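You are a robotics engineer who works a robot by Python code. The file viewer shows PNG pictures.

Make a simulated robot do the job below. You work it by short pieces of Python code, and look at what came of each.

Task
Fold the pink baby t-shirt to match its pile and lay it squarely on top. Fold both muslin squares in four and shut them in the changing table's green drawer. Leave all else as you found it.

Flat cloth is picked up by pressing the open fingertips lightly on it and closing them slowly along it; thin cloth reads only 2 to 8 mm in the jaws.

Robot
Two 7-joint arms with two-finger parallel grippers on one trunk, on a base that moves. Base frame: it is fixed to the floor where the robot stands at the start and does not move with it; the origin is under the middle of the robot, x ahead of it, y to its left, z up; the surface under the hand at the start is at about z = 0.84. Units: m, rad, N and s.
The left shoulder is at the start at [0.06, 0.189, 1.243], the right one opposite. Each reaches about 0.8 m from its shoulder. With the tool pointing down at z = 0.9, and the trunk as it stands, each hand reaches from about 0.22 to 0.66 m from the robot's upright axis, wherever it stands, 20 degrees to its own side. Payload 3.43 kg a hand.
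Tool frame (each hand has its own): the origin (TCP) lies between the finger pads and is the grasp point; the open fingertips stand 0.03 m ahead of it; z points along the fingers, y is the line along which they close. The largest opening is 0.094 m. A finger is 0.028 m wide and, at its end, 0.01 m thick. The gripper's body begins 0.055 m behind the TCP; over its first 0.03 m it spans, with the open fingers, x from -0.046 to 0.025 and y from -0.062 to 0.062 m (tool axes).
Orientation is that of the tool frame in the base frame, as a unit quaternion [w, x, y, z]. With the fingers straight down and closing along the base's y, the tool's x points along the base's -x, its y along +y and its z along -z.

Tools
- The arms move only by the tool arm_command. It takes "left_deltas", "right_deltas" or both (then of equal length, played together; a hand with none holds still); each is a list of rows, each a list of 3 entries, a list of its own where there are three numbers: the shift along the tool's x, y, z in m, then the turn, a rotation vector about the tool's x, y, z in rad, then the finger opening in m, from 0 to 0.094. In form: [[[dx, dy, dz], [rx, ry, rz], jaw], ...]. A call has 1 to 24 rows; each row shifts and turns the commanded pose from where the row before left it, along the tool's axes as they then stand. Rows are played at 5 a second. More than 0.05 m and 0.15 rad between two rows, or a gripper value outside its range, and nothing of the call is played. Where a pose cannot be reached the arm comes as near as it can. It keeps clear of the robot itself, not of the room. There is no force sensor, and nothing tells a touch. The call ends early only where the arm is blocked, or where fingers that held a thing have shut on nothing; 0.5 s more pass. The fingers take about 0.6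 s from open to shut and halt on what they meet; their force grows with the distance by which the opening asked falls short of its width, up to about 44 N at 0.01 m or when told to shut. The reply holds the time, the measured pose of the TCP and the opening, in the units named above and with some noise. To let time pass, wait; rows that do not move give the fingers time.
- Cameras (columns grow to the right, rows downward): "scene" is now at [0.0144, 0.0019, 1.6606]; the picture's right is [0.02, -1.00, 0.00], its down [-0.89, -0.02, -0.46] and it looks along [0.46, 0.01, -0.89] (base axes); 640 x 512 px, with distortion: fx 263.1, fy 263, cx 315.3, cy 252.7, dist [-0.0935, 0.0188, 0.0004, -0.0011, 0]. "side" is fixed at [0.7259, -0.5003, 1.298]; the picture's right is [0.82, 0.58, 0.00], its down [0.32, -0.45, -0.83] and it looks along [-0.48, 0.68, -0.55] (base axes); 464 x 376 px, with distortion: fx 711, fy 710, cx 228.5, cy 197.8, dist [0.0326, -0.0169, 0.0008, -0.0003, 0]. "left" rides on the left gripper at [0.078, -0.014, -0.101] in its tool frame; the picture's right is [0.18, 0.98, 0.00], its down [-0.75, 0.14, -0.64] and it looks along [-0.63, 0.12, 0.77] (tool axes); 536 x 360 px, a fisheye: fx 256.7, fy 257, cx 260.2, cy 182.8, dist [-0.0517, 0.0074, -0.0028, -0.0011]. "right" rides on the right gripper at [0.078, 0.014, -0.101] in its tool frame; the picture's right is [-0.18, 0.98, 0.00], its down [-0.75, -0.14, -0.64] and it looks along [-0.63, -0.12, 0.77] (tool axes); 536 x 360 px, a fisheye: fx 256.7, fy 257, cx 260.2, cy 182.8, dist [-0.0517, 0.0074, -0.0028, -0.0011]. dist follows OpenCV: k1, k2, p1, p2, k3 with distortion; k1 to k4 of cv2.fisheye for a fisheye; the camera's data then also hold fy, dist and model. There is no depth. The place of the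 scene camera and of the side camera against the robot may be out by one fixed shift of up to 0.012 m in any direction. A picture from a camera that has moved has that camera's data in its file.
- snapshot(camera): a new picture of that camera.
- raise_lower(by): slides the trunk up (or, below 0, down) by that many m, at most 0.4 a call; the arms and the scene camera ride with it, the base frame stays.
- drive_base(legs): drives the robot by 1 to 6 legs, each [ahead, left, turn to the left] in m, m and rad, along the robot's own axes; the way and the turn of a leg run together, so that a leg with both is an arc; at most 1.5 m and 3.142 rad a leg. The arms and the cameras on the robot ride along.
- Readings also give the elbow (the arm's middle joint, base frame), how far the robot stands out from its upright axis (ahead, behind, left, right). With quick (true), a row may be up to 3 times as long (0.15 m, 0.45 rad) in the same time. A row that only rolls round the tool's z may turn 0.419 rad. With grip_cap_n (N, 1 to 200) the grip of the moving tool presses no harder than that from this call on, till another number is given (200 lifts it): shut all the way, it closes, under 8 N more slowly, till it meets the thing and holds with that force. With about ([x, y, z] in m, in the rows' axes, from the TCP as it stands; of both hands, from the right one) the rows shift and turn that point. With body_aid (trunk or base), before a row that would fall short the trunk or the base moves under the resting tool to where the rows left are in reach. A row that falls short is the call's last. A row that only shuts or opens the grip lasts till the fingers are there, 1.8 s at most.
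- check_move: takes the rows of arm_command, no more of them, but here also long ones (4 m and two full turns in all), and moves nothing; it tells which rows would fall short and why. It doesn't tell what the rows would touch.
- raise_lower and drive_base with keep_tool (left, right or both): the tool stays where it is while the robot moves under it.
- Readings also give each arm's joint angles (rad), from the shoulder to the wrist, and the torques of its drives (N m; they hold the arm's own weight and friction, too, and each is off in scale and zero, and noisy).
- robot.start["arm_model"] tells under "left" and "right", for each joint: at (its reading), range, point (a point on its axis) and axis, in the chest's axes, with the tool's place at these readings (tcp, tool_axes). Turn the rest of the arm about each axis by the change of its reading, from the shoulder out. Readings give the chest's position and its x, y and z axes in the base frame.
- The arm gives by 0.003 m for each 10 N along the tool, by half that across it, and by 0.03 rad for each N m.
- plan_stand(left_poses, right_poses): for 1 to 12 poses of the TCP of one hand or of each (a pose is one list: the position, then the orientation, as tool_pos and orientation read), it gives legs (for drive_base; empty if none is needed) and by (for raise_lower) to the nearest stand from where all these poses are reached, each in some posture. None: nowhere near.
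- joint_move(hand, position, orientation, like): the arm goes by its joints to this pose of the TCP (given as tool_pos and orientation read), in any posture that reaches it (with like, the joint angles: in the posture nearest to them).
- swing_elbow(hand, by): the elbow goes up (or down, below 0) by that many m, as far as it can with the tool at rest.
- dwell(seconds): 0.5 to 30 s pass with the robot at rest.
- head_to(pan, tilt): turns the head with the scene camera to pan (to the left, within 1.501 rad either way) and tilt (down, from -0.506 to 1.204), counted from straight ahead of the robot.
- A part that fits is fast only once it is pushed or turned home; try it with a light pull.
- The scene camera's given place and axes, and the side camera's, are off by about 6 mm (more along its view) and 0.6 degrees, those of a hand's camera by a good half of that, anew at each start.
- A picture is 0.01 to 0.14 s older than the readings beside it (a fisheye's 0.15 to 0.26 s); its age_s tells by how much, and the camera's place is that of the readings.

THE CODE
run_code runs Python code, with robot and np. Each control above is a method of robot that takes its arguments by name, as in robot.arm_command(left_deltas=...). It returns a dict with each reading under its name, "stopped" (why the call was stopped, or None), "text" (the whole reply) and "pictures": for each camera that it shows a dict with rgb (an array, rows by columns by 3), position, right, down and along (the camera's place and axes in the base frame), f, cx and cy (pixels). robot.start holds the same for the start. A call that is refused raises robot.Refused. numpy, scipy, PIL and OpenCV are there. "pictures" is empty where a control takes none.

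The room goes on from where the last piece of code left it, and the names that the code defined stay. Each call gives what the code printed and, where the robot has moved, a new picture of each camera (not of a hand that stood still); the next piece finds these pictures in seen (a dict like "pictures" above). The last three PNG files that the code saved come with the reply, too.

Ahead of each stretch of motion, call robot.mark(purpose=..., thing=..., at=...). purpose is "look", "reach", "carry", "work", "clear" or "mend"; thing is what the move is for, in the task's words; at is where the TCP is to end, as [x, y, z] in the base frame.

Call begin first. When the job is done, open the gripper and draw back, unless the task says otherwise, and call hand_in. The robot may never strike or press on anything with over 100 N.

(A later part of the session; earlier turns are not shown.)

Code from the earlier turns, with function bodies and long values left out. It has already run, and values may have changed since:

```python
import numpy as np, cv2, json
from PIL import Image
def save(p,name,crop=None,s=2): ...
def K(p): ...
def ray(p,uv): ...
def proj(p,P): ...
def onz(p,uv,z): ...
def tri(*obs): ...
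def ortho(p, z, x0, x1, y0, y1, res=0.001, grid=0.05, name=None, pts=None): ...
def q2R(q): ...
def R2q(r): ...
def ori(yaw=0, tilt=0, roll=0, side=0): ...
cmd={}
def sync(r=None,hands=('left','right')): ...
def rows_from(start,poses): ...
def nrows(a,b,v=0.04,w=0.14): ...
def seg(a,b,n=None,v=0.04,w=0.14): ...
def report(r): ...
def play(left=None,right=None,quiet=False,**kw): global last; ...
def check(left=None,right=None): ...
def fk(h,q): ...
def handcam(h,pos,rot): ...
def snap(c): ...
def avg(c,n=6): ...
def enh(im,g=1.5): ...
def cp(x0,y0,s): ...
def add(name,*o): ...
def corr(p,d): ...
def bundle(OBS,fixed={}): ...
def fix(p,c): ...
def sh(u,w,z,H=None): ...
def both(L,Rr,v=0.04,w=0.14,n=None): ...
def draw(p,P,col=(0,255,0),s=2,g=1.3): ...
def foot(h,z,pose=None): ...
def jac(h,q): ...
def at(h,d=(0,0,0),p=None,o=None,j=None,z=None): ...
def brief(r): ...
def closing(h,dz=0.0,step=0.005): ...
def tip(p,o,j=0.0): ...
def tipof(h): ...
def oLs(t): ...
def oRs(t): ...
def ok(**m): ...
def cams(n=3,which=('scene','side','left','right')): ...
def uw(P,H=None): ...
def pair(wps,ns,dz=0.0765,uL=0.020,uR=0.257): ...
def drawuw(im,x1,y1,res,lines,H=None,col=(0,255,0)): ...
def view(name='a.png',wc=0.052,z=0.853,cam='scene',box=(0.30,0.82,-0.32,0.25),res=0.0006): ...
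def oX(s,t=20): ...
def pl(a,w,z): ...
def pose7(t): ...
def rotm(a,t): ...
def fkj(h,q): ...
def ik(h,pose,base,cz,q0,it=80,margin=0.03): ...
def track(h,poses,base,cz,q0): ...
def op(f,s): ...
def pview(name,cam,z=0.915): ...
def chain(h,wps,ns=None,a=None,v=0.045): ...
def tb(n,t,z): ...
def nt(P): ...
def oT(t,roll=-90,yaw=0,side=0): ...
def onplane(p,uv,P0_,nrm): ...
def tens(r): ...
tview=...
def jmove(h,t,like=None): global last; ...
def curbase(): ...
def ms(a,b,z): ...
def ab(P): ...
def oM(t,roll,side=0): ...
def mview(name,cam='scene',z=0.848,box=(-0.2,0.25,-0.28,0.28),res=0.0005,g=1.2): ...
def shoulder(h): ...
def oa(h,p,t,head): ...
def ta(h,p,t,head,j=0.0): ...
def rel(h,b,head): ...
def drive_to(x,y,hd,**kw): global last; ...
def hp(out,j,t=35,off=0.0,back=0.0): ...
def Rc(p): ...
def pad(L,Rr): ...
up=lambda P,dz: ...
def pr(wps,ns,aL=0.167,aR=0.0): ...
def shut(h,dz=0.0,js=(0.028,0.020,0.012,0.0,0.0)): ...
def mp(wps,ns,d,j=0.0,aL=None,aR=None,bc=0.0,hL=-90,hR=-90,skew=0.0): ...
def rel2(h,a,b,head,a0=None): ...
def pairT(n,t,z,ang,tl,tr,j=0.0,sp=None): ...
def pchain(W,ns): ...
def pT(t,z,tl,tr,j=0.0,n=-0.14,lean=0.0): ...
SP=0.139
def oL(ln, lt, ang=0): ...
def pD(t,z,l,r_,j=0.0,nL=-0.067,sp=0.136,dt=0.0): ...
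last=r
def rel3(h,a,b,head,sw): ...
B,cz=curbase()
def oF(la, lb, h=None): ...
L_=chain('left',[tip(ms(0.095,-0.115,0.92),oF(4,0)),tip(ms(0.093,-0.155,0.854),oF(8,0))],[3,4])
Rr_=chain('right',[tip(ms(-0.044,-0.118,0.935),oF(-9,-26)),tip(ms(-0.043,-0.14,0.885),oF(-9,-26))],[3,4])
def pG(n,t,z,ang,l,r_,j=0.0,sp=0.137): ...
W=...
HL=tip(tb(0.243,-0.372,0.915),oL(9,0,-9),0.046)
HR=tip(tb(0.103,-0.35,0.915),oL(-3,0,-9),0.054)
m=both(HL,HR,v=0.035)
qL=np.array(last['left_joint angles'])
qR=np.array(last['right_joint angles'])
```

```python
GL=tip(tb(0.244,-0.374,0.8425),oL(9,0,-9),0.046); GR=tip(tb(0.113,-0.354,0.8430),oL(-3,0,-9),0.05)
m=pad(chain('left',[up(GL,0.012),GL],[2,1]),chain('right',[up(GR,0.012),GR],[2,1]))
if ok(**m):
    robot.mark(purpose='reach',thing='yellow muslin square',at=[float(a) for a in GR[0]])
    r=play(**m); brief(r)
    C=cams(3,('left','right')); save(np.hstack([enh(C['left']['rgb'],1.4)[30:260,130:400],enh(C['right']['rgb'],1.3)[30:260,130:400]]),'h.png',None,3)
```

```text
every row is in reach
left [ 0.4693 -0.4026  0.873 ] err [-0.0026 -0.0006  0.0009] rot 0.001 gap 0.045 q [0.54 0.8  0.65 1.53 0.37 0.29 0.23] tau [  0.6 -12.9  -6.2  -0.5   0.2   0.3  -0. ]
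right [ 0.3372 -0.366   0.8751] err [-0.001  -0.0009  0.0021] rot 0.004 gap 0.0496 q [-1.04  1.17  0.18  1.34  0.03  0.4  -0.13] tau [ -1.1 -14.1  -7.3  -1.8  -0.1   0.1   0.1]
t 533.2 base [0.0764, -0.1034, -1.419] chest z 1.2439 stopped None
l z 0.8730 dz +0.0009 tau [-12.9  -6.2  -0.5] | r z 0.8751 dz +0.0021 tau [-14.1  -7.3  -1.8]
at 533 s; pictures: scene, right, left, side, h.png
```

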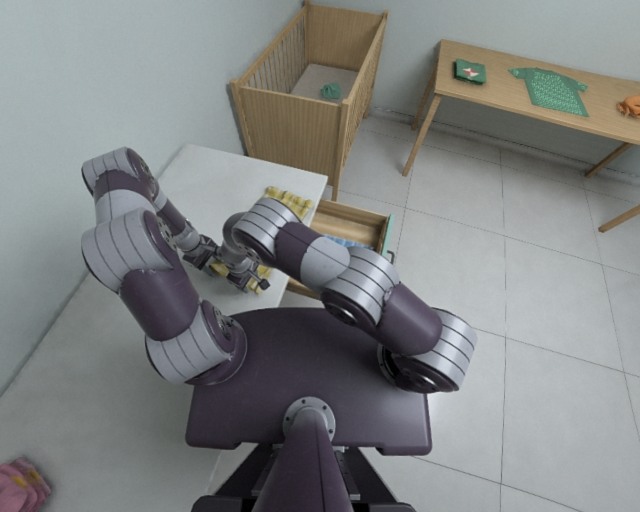

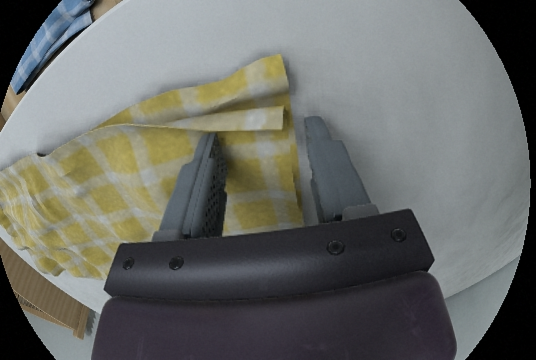

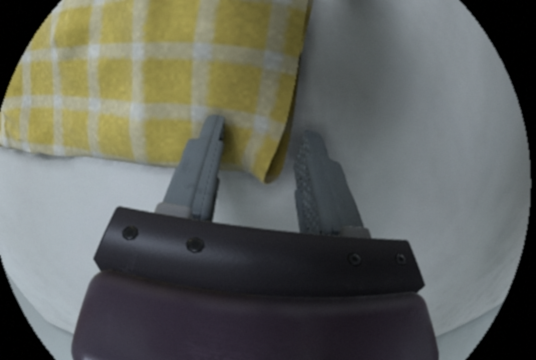

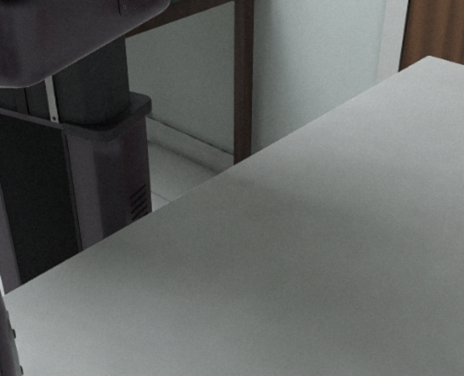

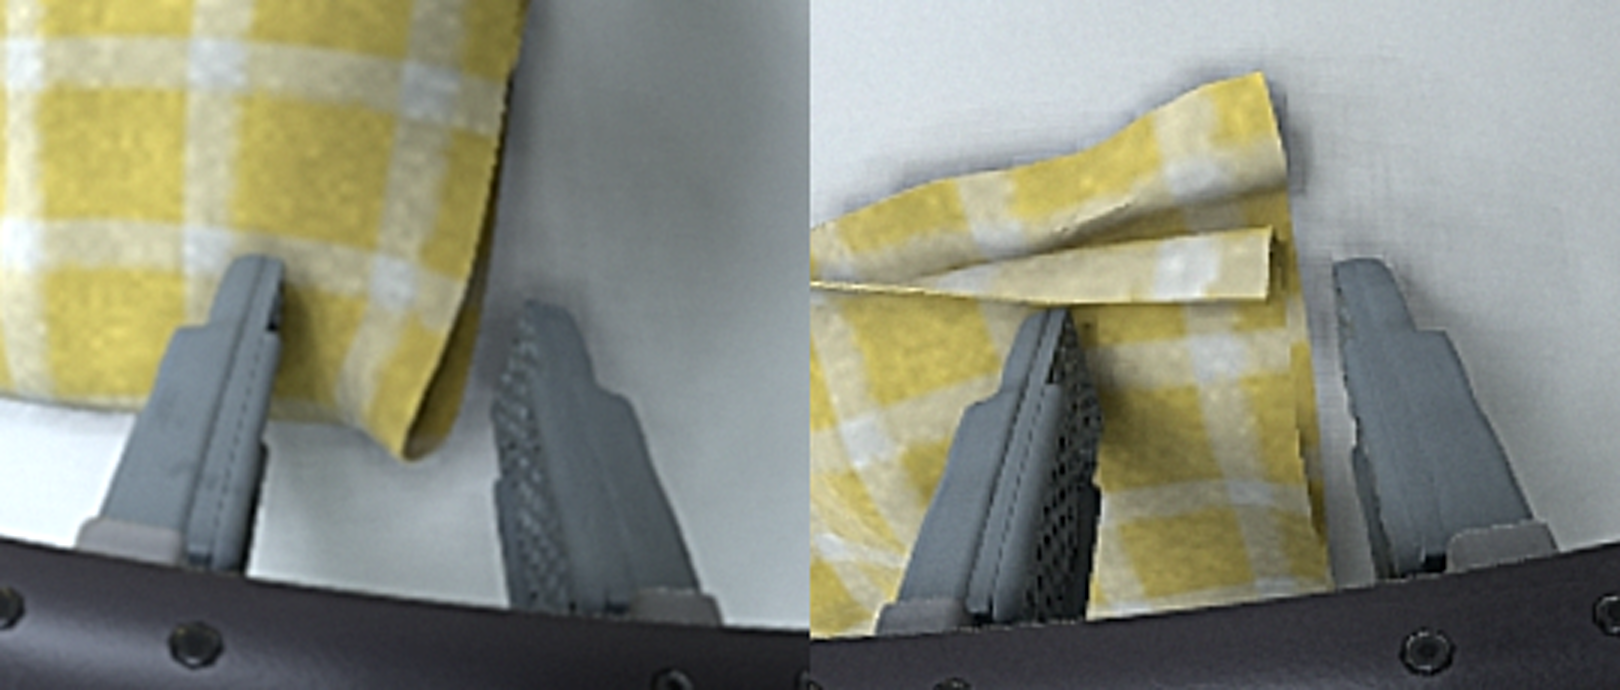

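```python
robot.mark(purpose='work',thing='yellow muslin square',at=[float(a) for a in GR[0]+[0,0,0.12]])
GL2=tip(tb(0.244,-0.374,0.8410),oL(9,2,-9)); GR2=tip(tb(0.113,-0.354,0.8422),oL(-3,2.5,-9))
jl=(0.044,0.037,0.030,0.021,0.012,0.0,0.0); jr=(0.047,0.040,0.032,0.022,0.012,0.0,0.0)
r=play(left=[(GL2[0],GL2[1],j) for j in jl],right=[(GR2[0],GR2[1],j) for j in jr],quiet=True); brief(r); print(r['left_finger_gap'],r['right_finger_gap'],r['time'])
C=cams(3,('right',)); save(enh(C['right']['rgb'],1.4),'a.png',(150,30,380,240),4)
if min(r['left_finger_gap'],r['right_finger_gap'])>0.001:
    m=both(tip(tb(0.238,-0.41,0.965),oL(8,4,-9)),tip(tb(0.108,-0.39,0.965),oL(-5,12,-9)),n=6)
    if ok(**m):
        r=play(**m)
        C=cams(4)
        save(enh(C['right']['rgb'],1.4),'r.png',(80,10,380,240),4)
        save(enh(C['left']['rgb'],1.4),'l.png',(80,0,380,230),3)
```

```text
l z 0.8730 dz +0.0024 tau [-11.7  -6.   -0.4] | r z 0.8754 dz +0.0033 tau [-11.8  -6.2  -1.1]
0.0029 0.0037 549.9
every row is in reach
left [ 0.4585 -0.4357  0.9944] err [-0.0027 -0.0009 -0.0002] rot 0.002 gap 0.0022 q [0.48 0.48 0.56 1.73 0.35 0.45 0.34] tau [  0.5 -12.3  -8.   -1.4   0.2   0.1   0.1]
right [ 0.3267 -0.3943  0.9947] err [-0.0018 -0.0004  0.0005] rot 0.004 gap 0.0037 q [-1.06  0.81  0.21  1.56 -0.42  0.46  0.28] tau [ -0.2 -14.3  -9.4  -3.6  -0.2   0.1  -0. ]
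t 552.3 base [0.0764, -0.1034, -1.419] chest z 1.2438 stopped None
at 552 s; pictures: scene, right, left, side, a.png, r.png, l.png
```

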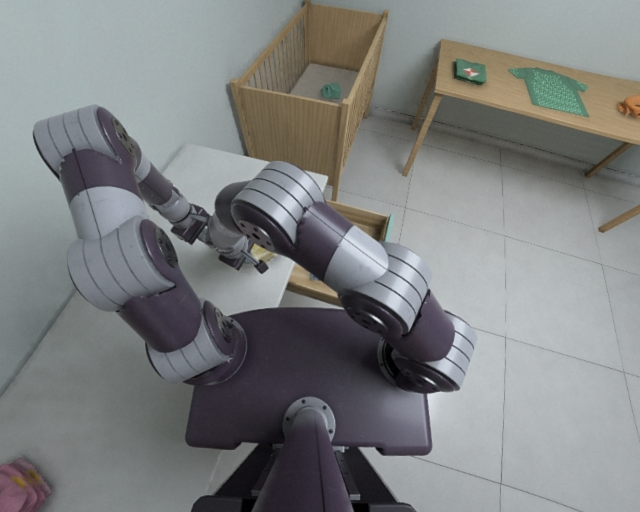

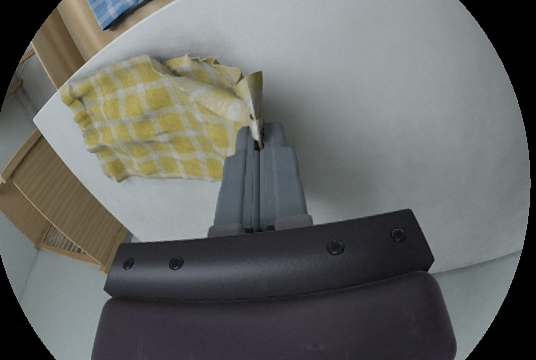

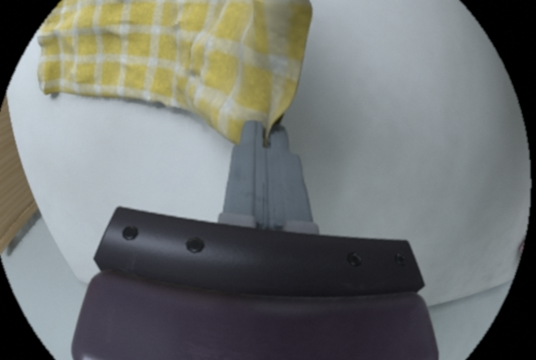

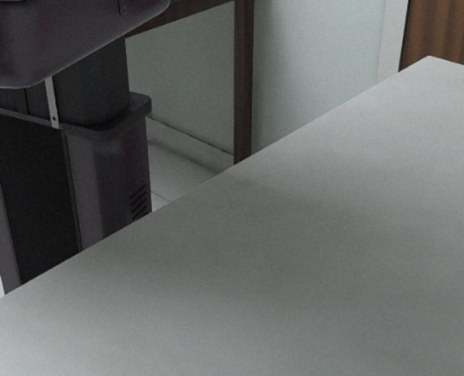

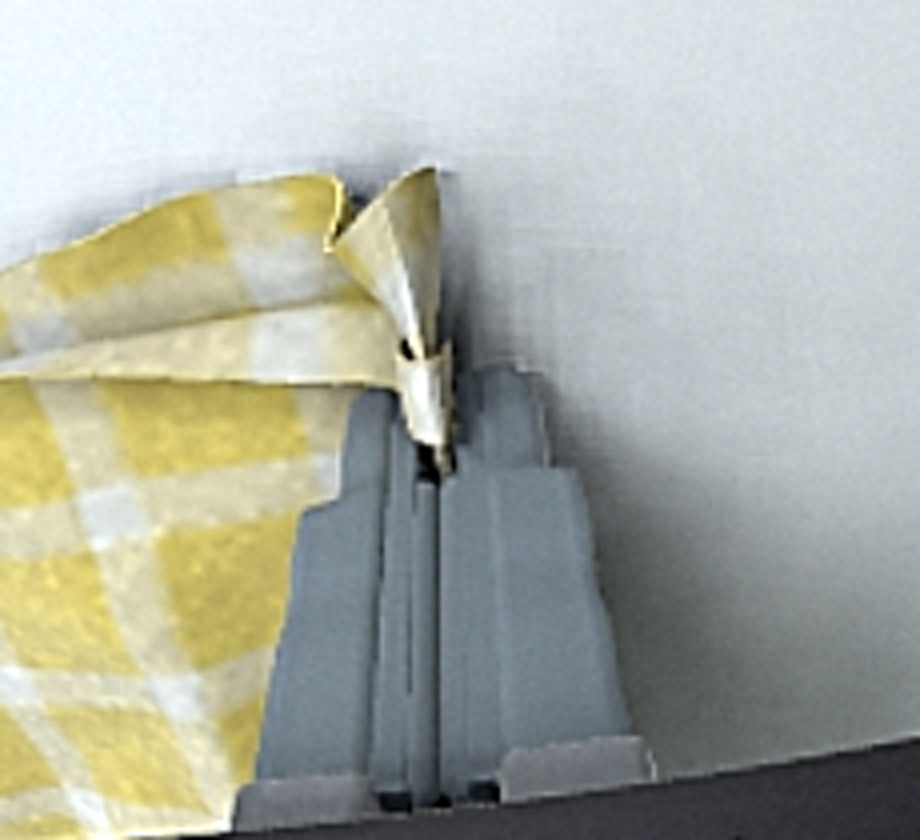

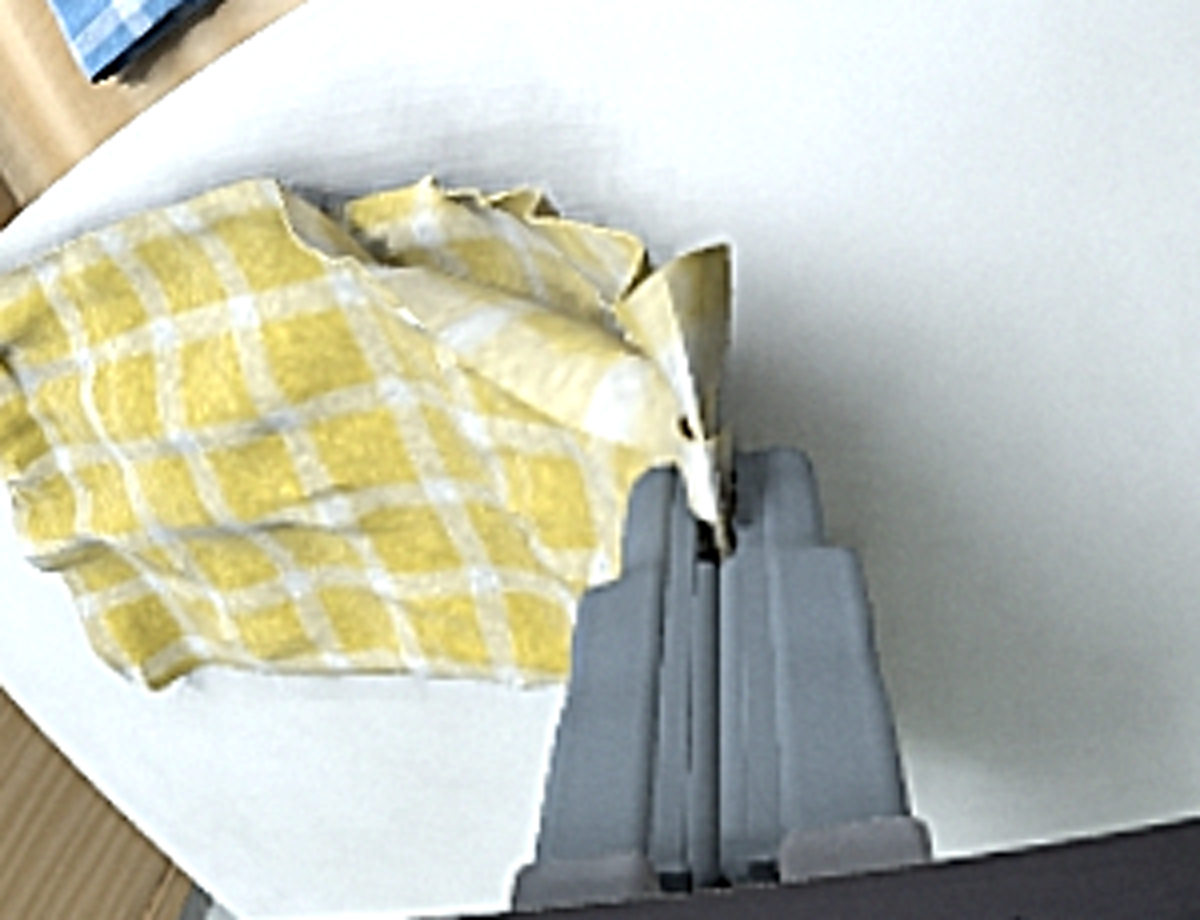

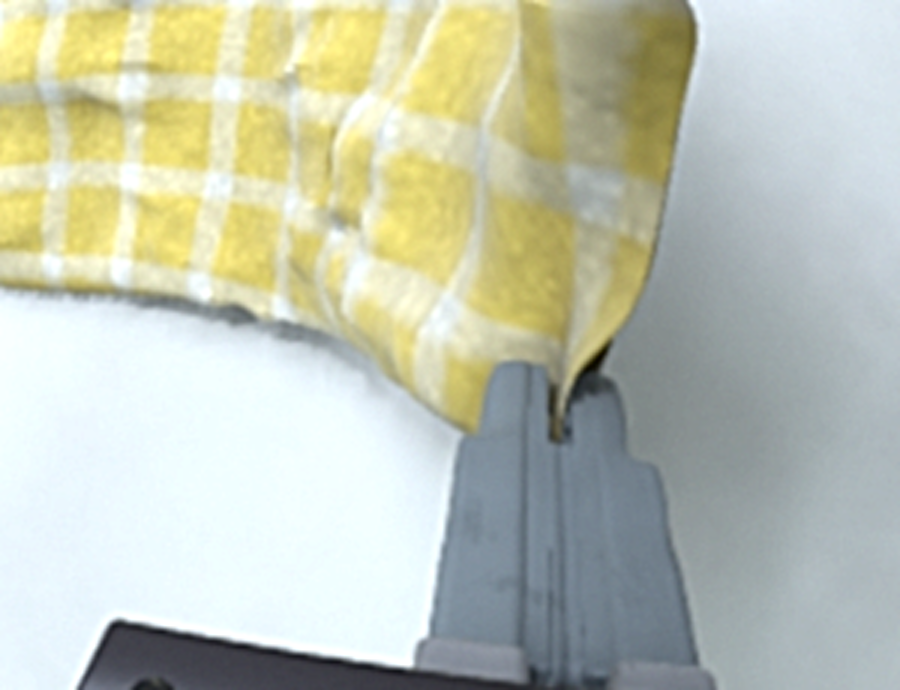

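```python
SPY=0.130
W=[pG(0.15,-0.46,1.12,-7,(4,10),(-12,10),sp=SPY),pG(0.10,-0.485,1.255,-4,(0,22),(-21,14),sp=SPY),pG(0.0,-0.49,1.265,-1,(2,22),(-16,17),sp=SPY),pG(-0.13,-0.49,1.235,0,(5,19),(-10,14),sp=SPY)]
m=pchain(W,[6,6,4,6]); print(len(m['left']))
qL=np.array(last['left_joint angles']); qR=np.array(last['right_joint angles'])
for (a,e),(b,e2) in list(zip(track('left',m['left'],B,cz,qL),track('right',m['right'],B,cz,qR)))[::3]: print(np.round(a,2),round(e,4),np.round(b,2),round(e2,4))
if ok(**m):
    robot.mark(purpose='carry',thing='yellow muslin square',at=[float(a) for a in m['right'][-1][0]])
    r=play(**m)
    C=cams(4)
    save(enh(C['scene']['rgb'],1.6),'s.png',(270,150,430,320),6)
    save(np.hstack([enh(C['left']['rgb'],1.3),enh(C['right']['rgb'],1.3)]),'h.png',None,1.5)
```

```text
22
[0.46 0.44 0.52 1.74 0.33 0.49 0.39] 0.0 [-1.02  0.76  0.19  1.58 -0.37  0.47  0.19] 0.0
[0.39 0.29 0.42 1.78 0.28 0.62 0.55] 0.0 [-0.92  0.6   0.13  1.68 -0.22  0.53 -0.06] 0.0
[0.32 0.16 0.33 1.8  0.25 0.72 0.68] 0.0 [-0.83  0.45  0.07  1.73 -0.11  0.61 -0.27] 0.0
[0.26 0.01 0.27 1.84 0.26 0.78 0.78] 0.0 [-0.77  0.29  0.02  1.8  -0.05  0.65 -0.4 ] 0.0
[ 0.15 -0.09  0.22  1.87  0.23  0.81  0.96] 0.0 [-0.69  0.14 -0.01  1.88 -0.02  0.7  -0.54] 0.0
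[-0.08 -0.15  0.21  1.93  0.15  0.8   1.27] 0.0 [-0.57 -0.02 -0.01  2.03 -0.06  0.73 -0.67] 0.0
[-0.29 -0.15  0.22  1.95  0.08  0.76  1.53] 0.0 [-0.42 -0.12  0.01  2.16  0.    0.74 -0.87] 0.0
[-0.49 -0.11  0.24  1.94  0.02  0.73  1.78] 0.0 [-0.22 -0.19  0.02  2.26  0.05  0.76 -1.11] 0.0
every row is in reach
left [ 0.1443 -0.4683  1.2634] err [-0.0057  0.0005  0.0001] rot 0.007 gap 0.0022 q [-0.52 -0.08  0.16  2.    0.    0.71  1.81] tau [ 2.2 -6.8 -6.1 -3.3  0.1 -0.3  0.1]
right [ 0.0087 -0.4538  1.2637] err [-0.0043  0.0004  0.    ] rot 0.004 gap 0.0037 q [-0.22 -0.26  0.12  2.22  0.05  0.76 -1.1 ] tau [-0.6 -3.2 -6.2 -5.5 -0.4 -0.2  0. ]
t 557.4 base [0.0764, -0.1034, -1.419] chest z 1.2472 stopped None
at 558 s; pictures: scene, right, left, side, s.png, h.png
```

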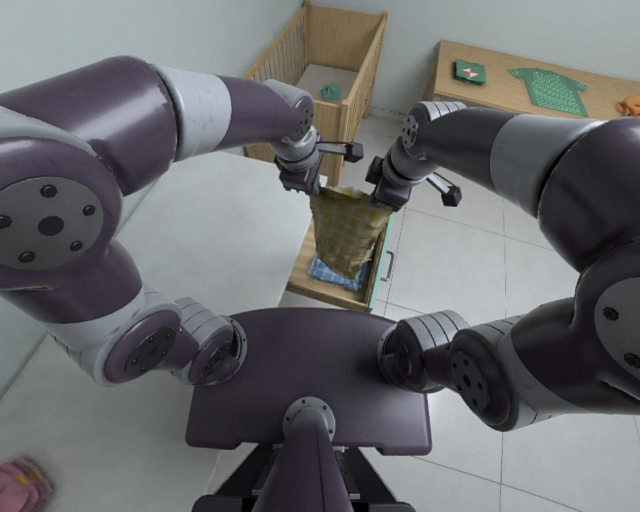

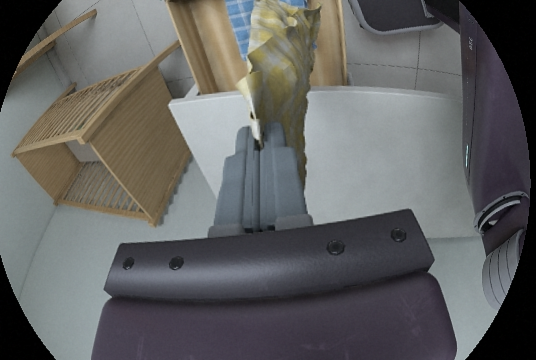

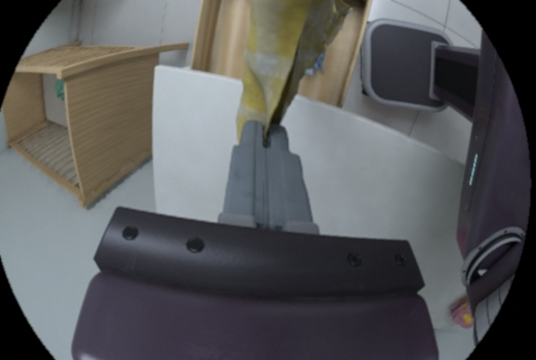

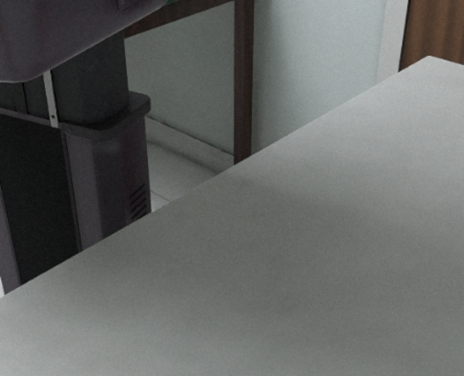

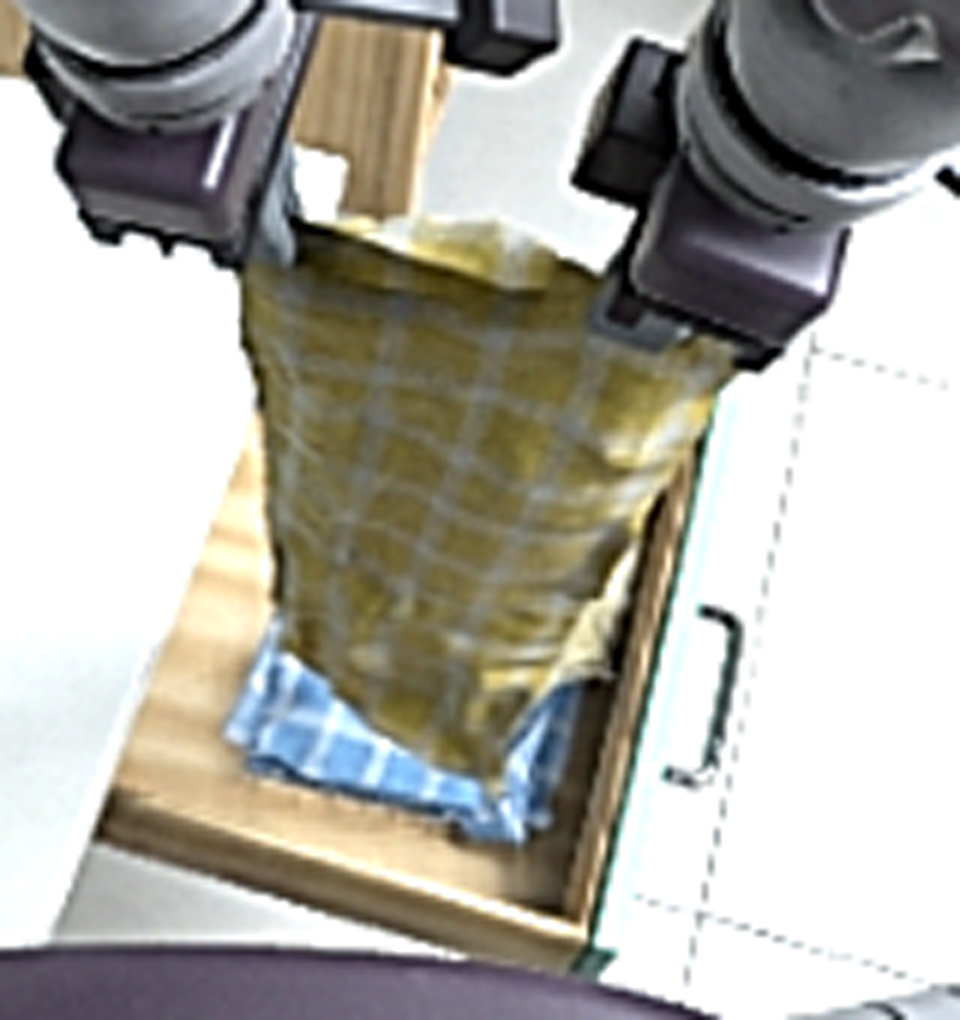

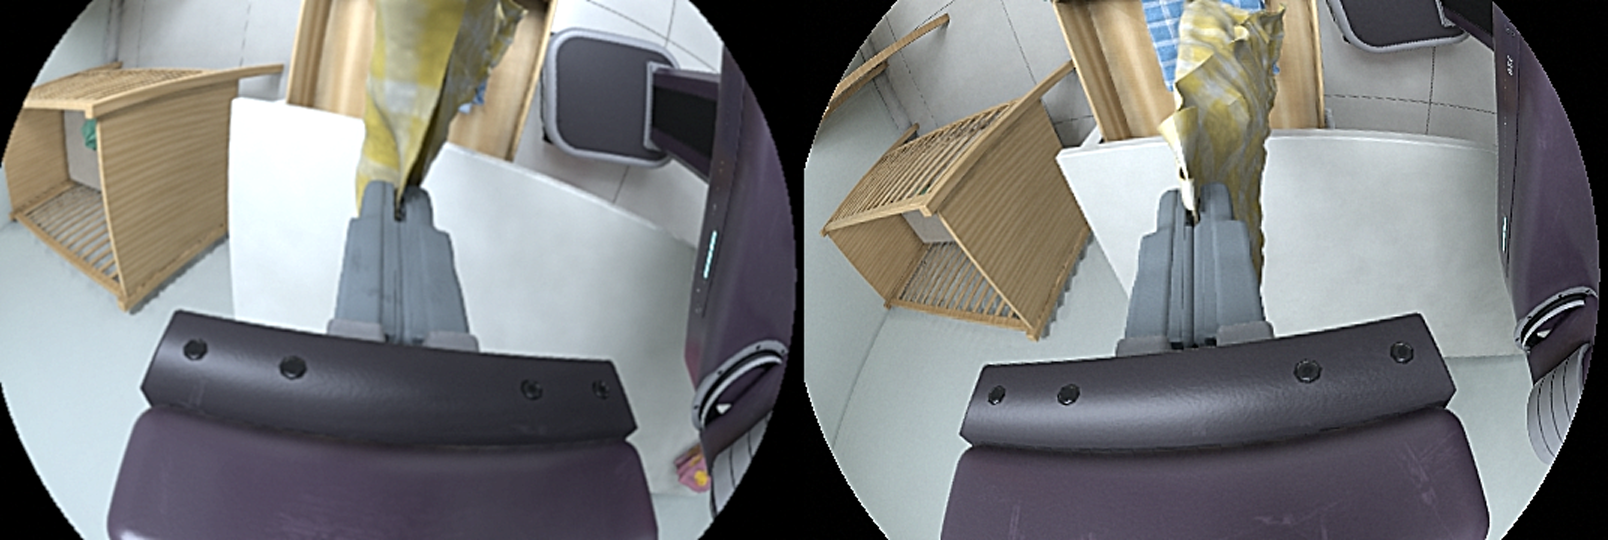

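```python
C=cams(3)
save(enh(C['scene']['rgb'],1.2),'a.png',None,2)
save(enh(C['side']['rgb'],1.1),'b.png',None,2)
Image.fromarray(np.vstack([enh(C['left']['rgb'],1.2),enh(C['right']['rgb'],1.2)])).resize((1072,1440)).save('c.png')
for h in ('left','right'): print(h,nt(tipof(h)),cmd[h][2])
print(SP,SPY)
```

```text
left [[-0.065 -0.49   1.235]] 0.0
right [[-0.195 -0.49   1.235]] 0.0
0.139 0.13
at 559 s; pictures: a.png, b.png, c.png
```

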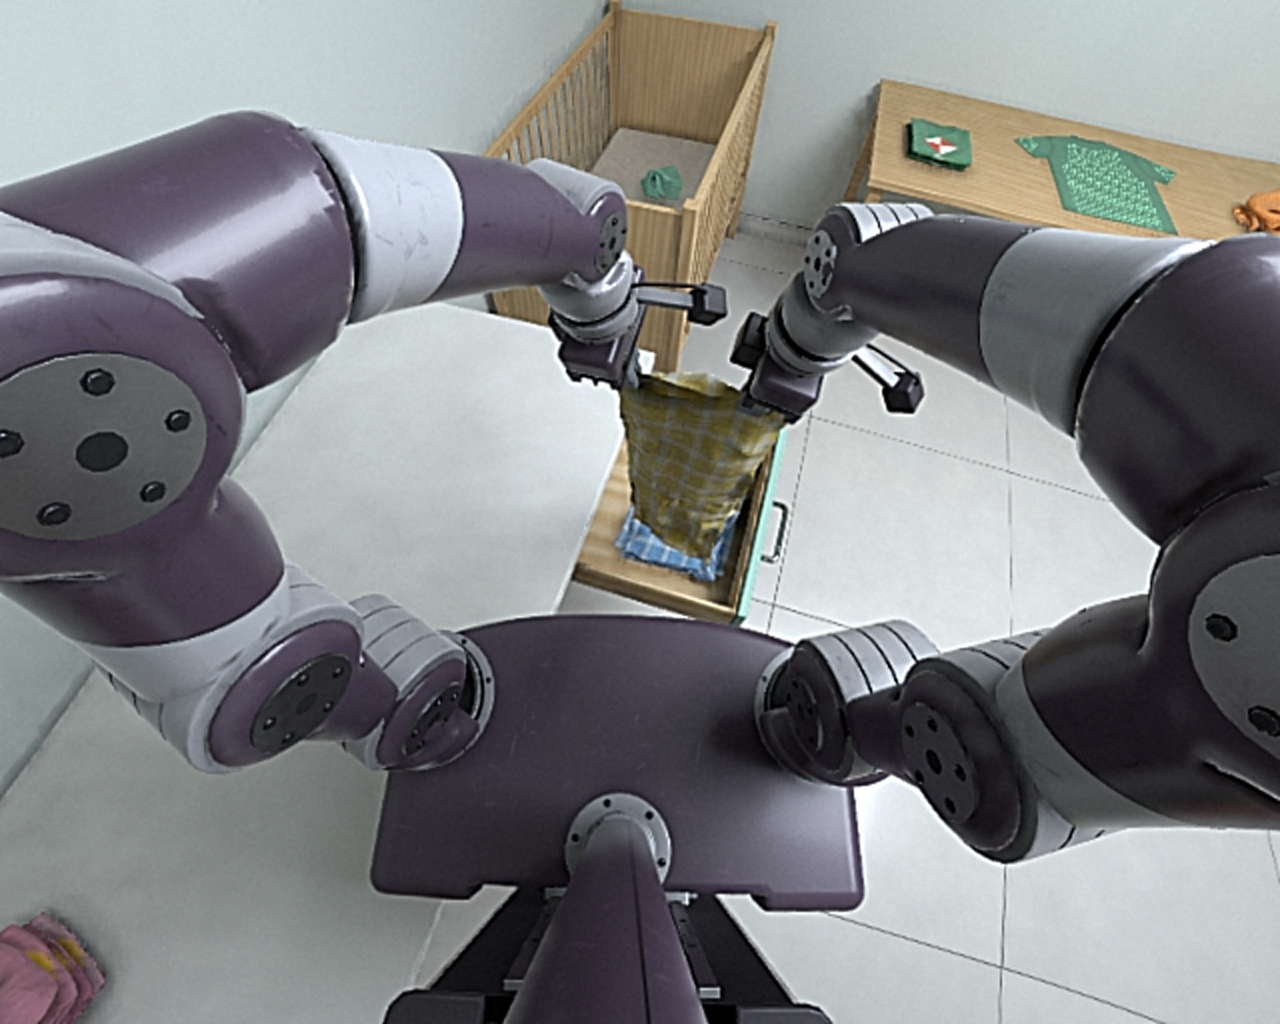

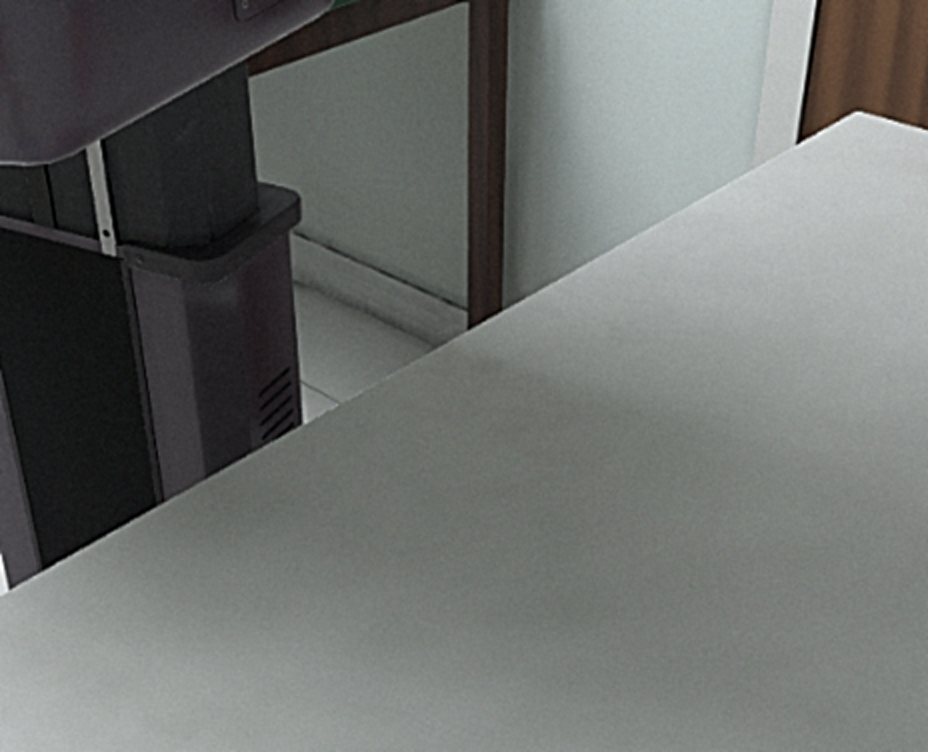

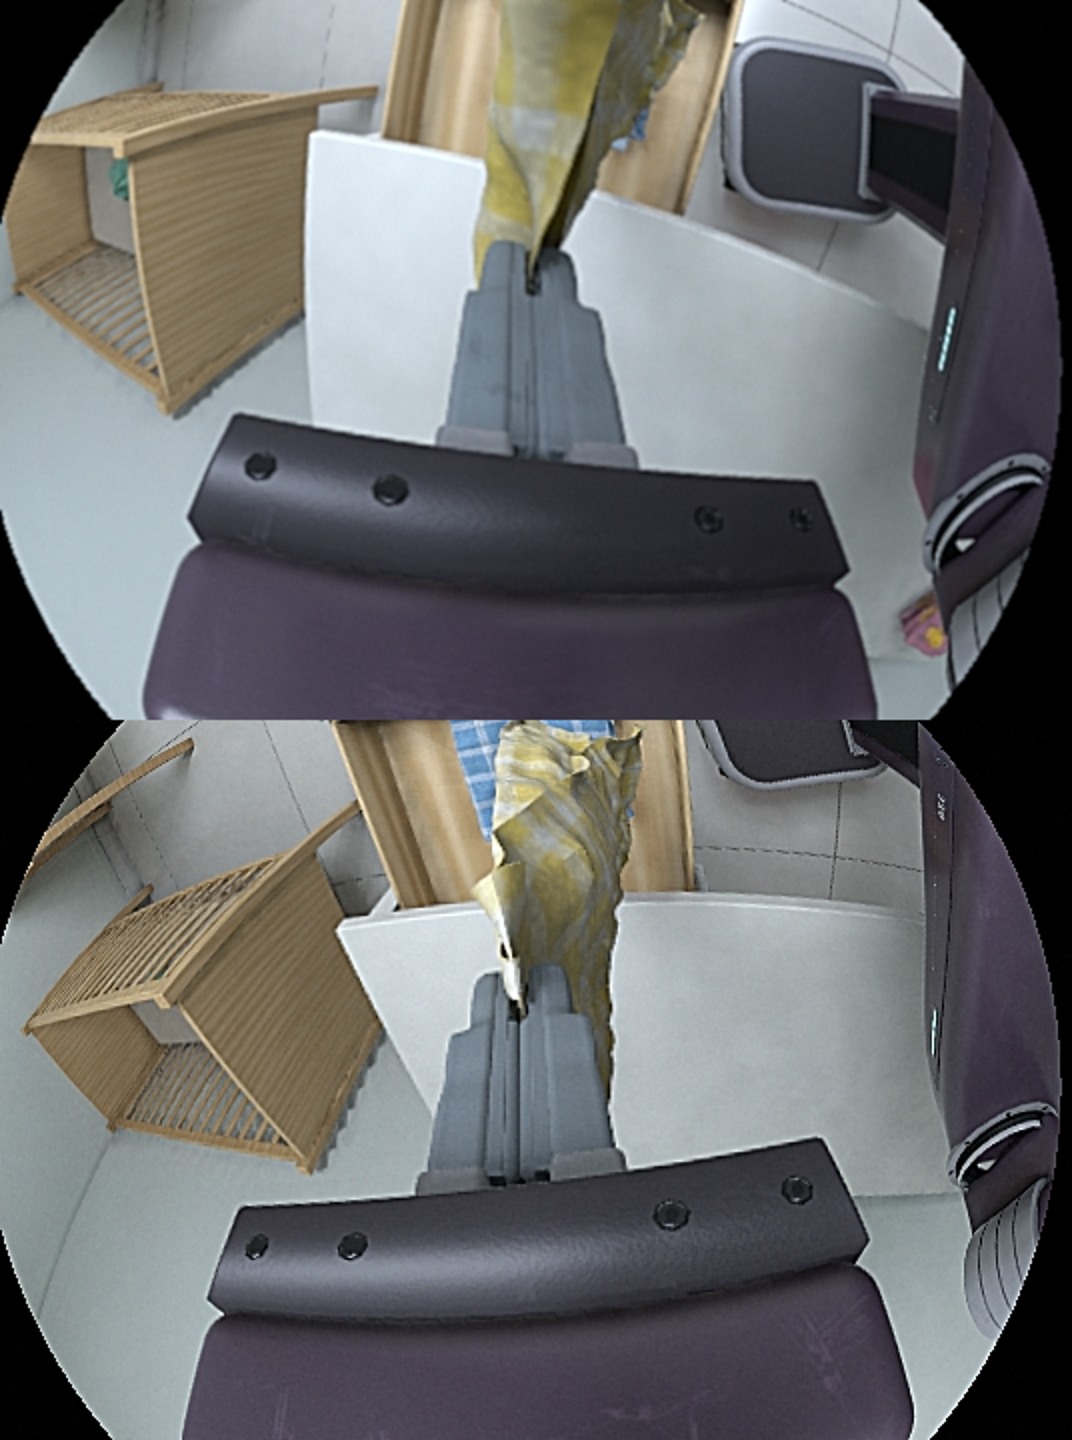

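```python
save(enh(C['scene']['rgb'],1.4),'a.png',(275,165,415,315),7)
save(enh(C['right']['rgb'],1.2),'b.png',(190,0,370,180),5)
def pY(t,z,ll,lr,n=-0.13,j=0.0,sp=None): return pG(n,t,z,0,ll,lr,j,sp=sp or SPY)
W=[pY(-0.495,1.125,(3,13),(-10,11)),pY(-0.515,1.095,(3,13),(-10,11)),pY(-0.56,1.065,(3,15),(-10,11)),pY(-0.66,0.985,(3,21),(-10,14)),pY(-0.775,0.883,(3,27),(-10,18),n=-0.134)]
m=pchain(W,[4,2,3,5,6]); print(len(m['left']),check(**m)['text'])
```

```text
every row is in reach
20 every row is in reach
at 559 s; pictures: scene, side, a.png, b.png
```

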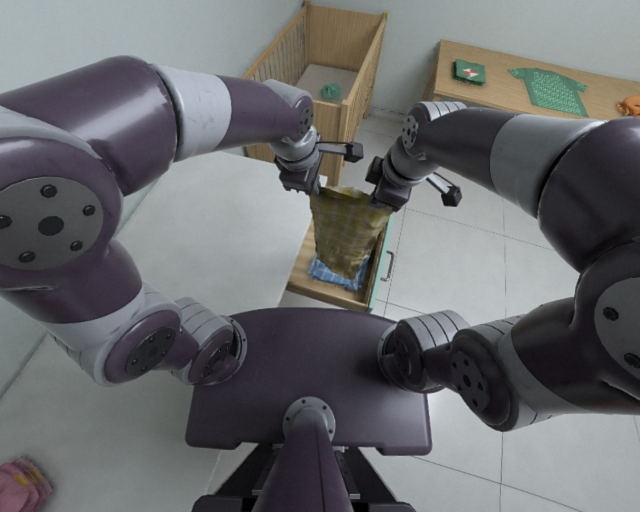

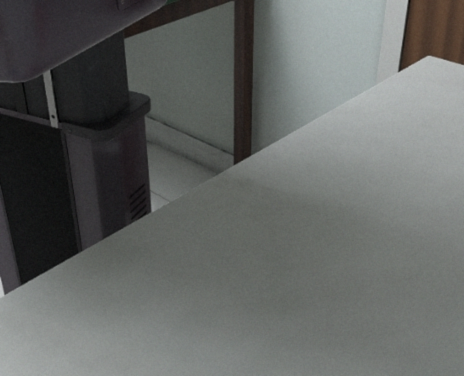

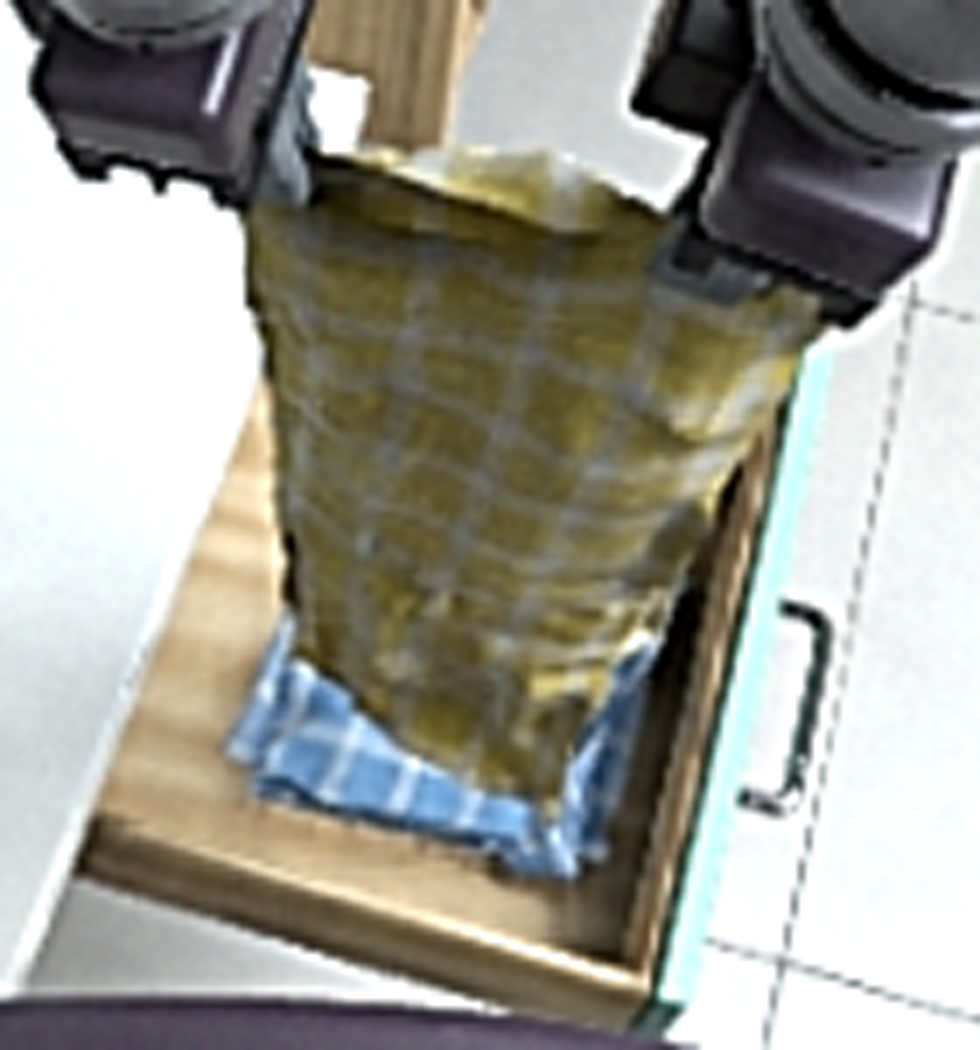

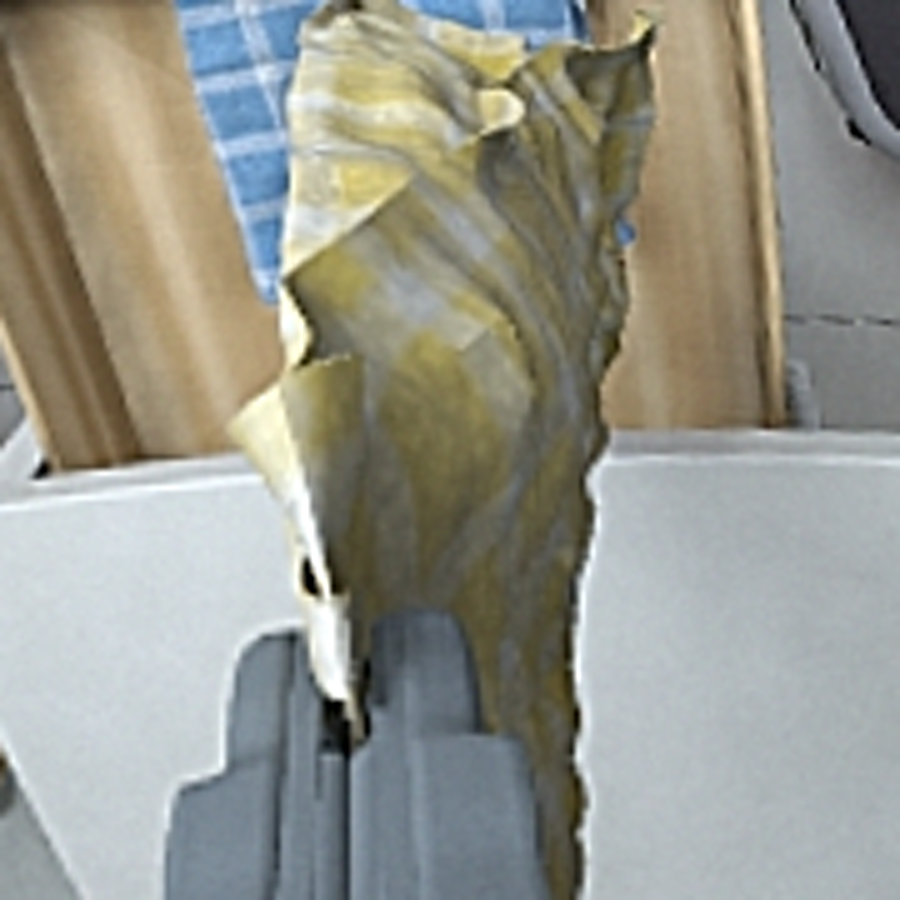

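```python
W=[pY(-0.492,1.122,(3,13),(-10,11)),pY(-0.515,1.092,(3,13),(-10,11)),pY(-0.56,1.062,(3,15),(-10,11))]
m=pchain(W,[4,2,3]); assert ok(**m)
robot.mark(purpose='work',thing='yellow muslin square',at=list(map(float,pY(-0.775,0.88,(3,27),(-10,18),n=-0.134)[0][0])))
r=play(**m)
C=cams(3)
save(enh(C['scene']['rgb'],1.3),'a.png',(275,165,415,315),7)
save(enh(C['right']['rgb'],1.2),'b.png',(130,0,430,200),3)
```

```text
every row is in reach
left [ 0.135  -0.5408  1.0902] err [-0.0051 -0.0007 -0.0007] rot 0.005 gap 0.0022 q [-0.48  0.38  0.35  1.81 -0.02  0.34  1.78] tau [  1.1 -12.6  -8.   -1.8  -0.   -0.2   0.2]
right [ 0.0007 -0.5262  1.0906] err [-0.0034 -0.001  -0.0004] rot 0.001 gap 0.0037 q [-0.09  0.2   0.37  2.12  0.44  0.22 -1.62] tau [-0.5 -9.1 -7.9 -2.8 -0.3 -0.3  0. ]
t 561.3 base [0.0764, -0.1035, -1.419] chest z 1.2481 stopped None
at 562 s; pictures: scene, right, left, side, a.png, b.png
```

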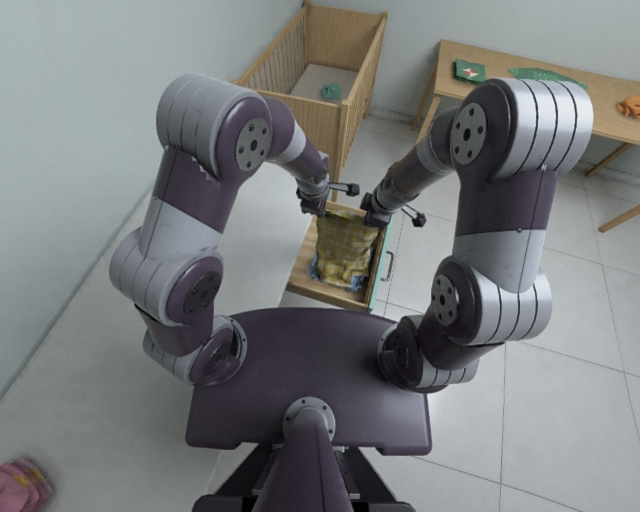

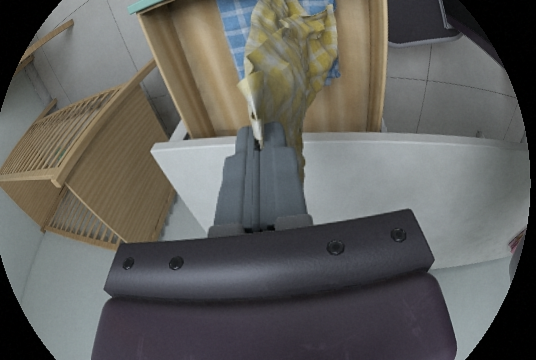

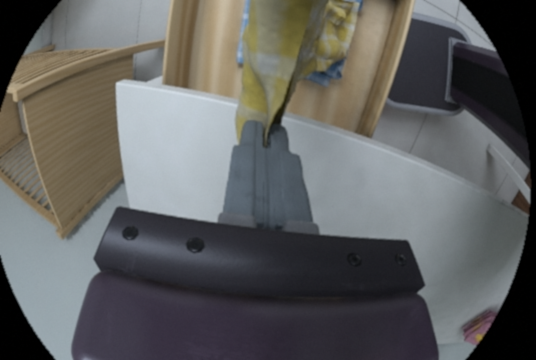

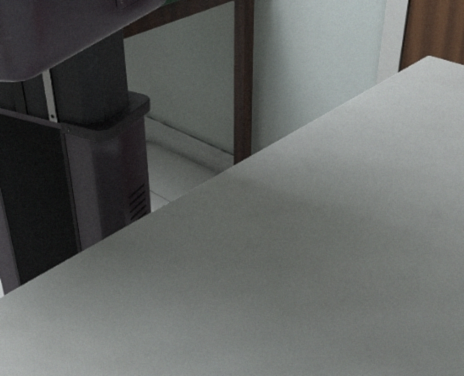

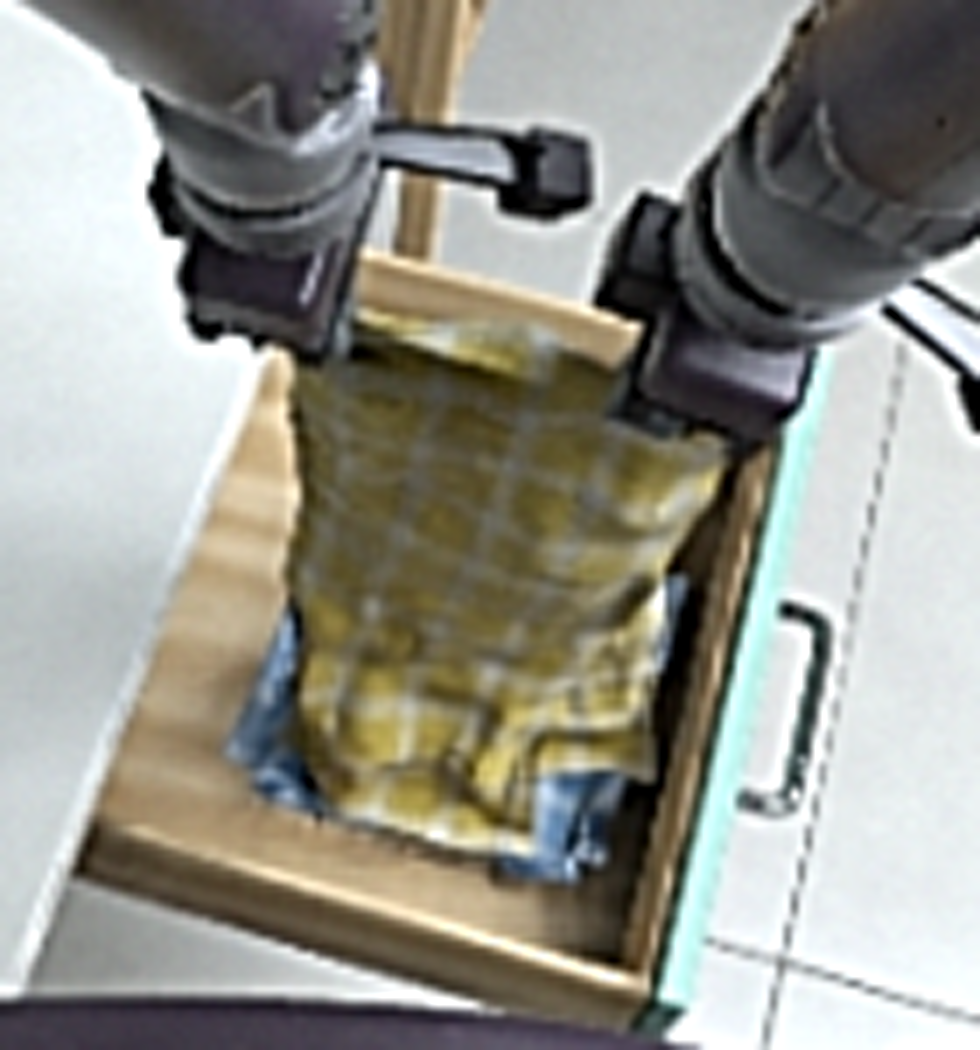

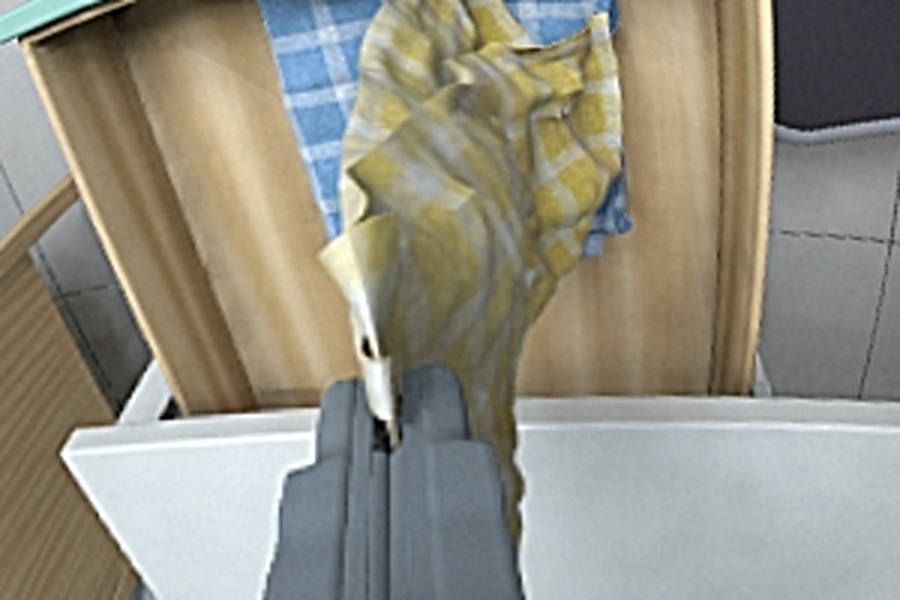

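```python
BOX=(0.27-0.33,0.27+0.05,-0.83,-0.38)
tview('a.png','scene',0.73,box=BOX,res=0.0005)
tview('b.png','right',0.73,box=BOX,res=0.0005)
tview('c.png','left',0.73,box=BOX,res=0.0005)
```

```text
at 562 s; pictures: a.png, b.png, c.png
```

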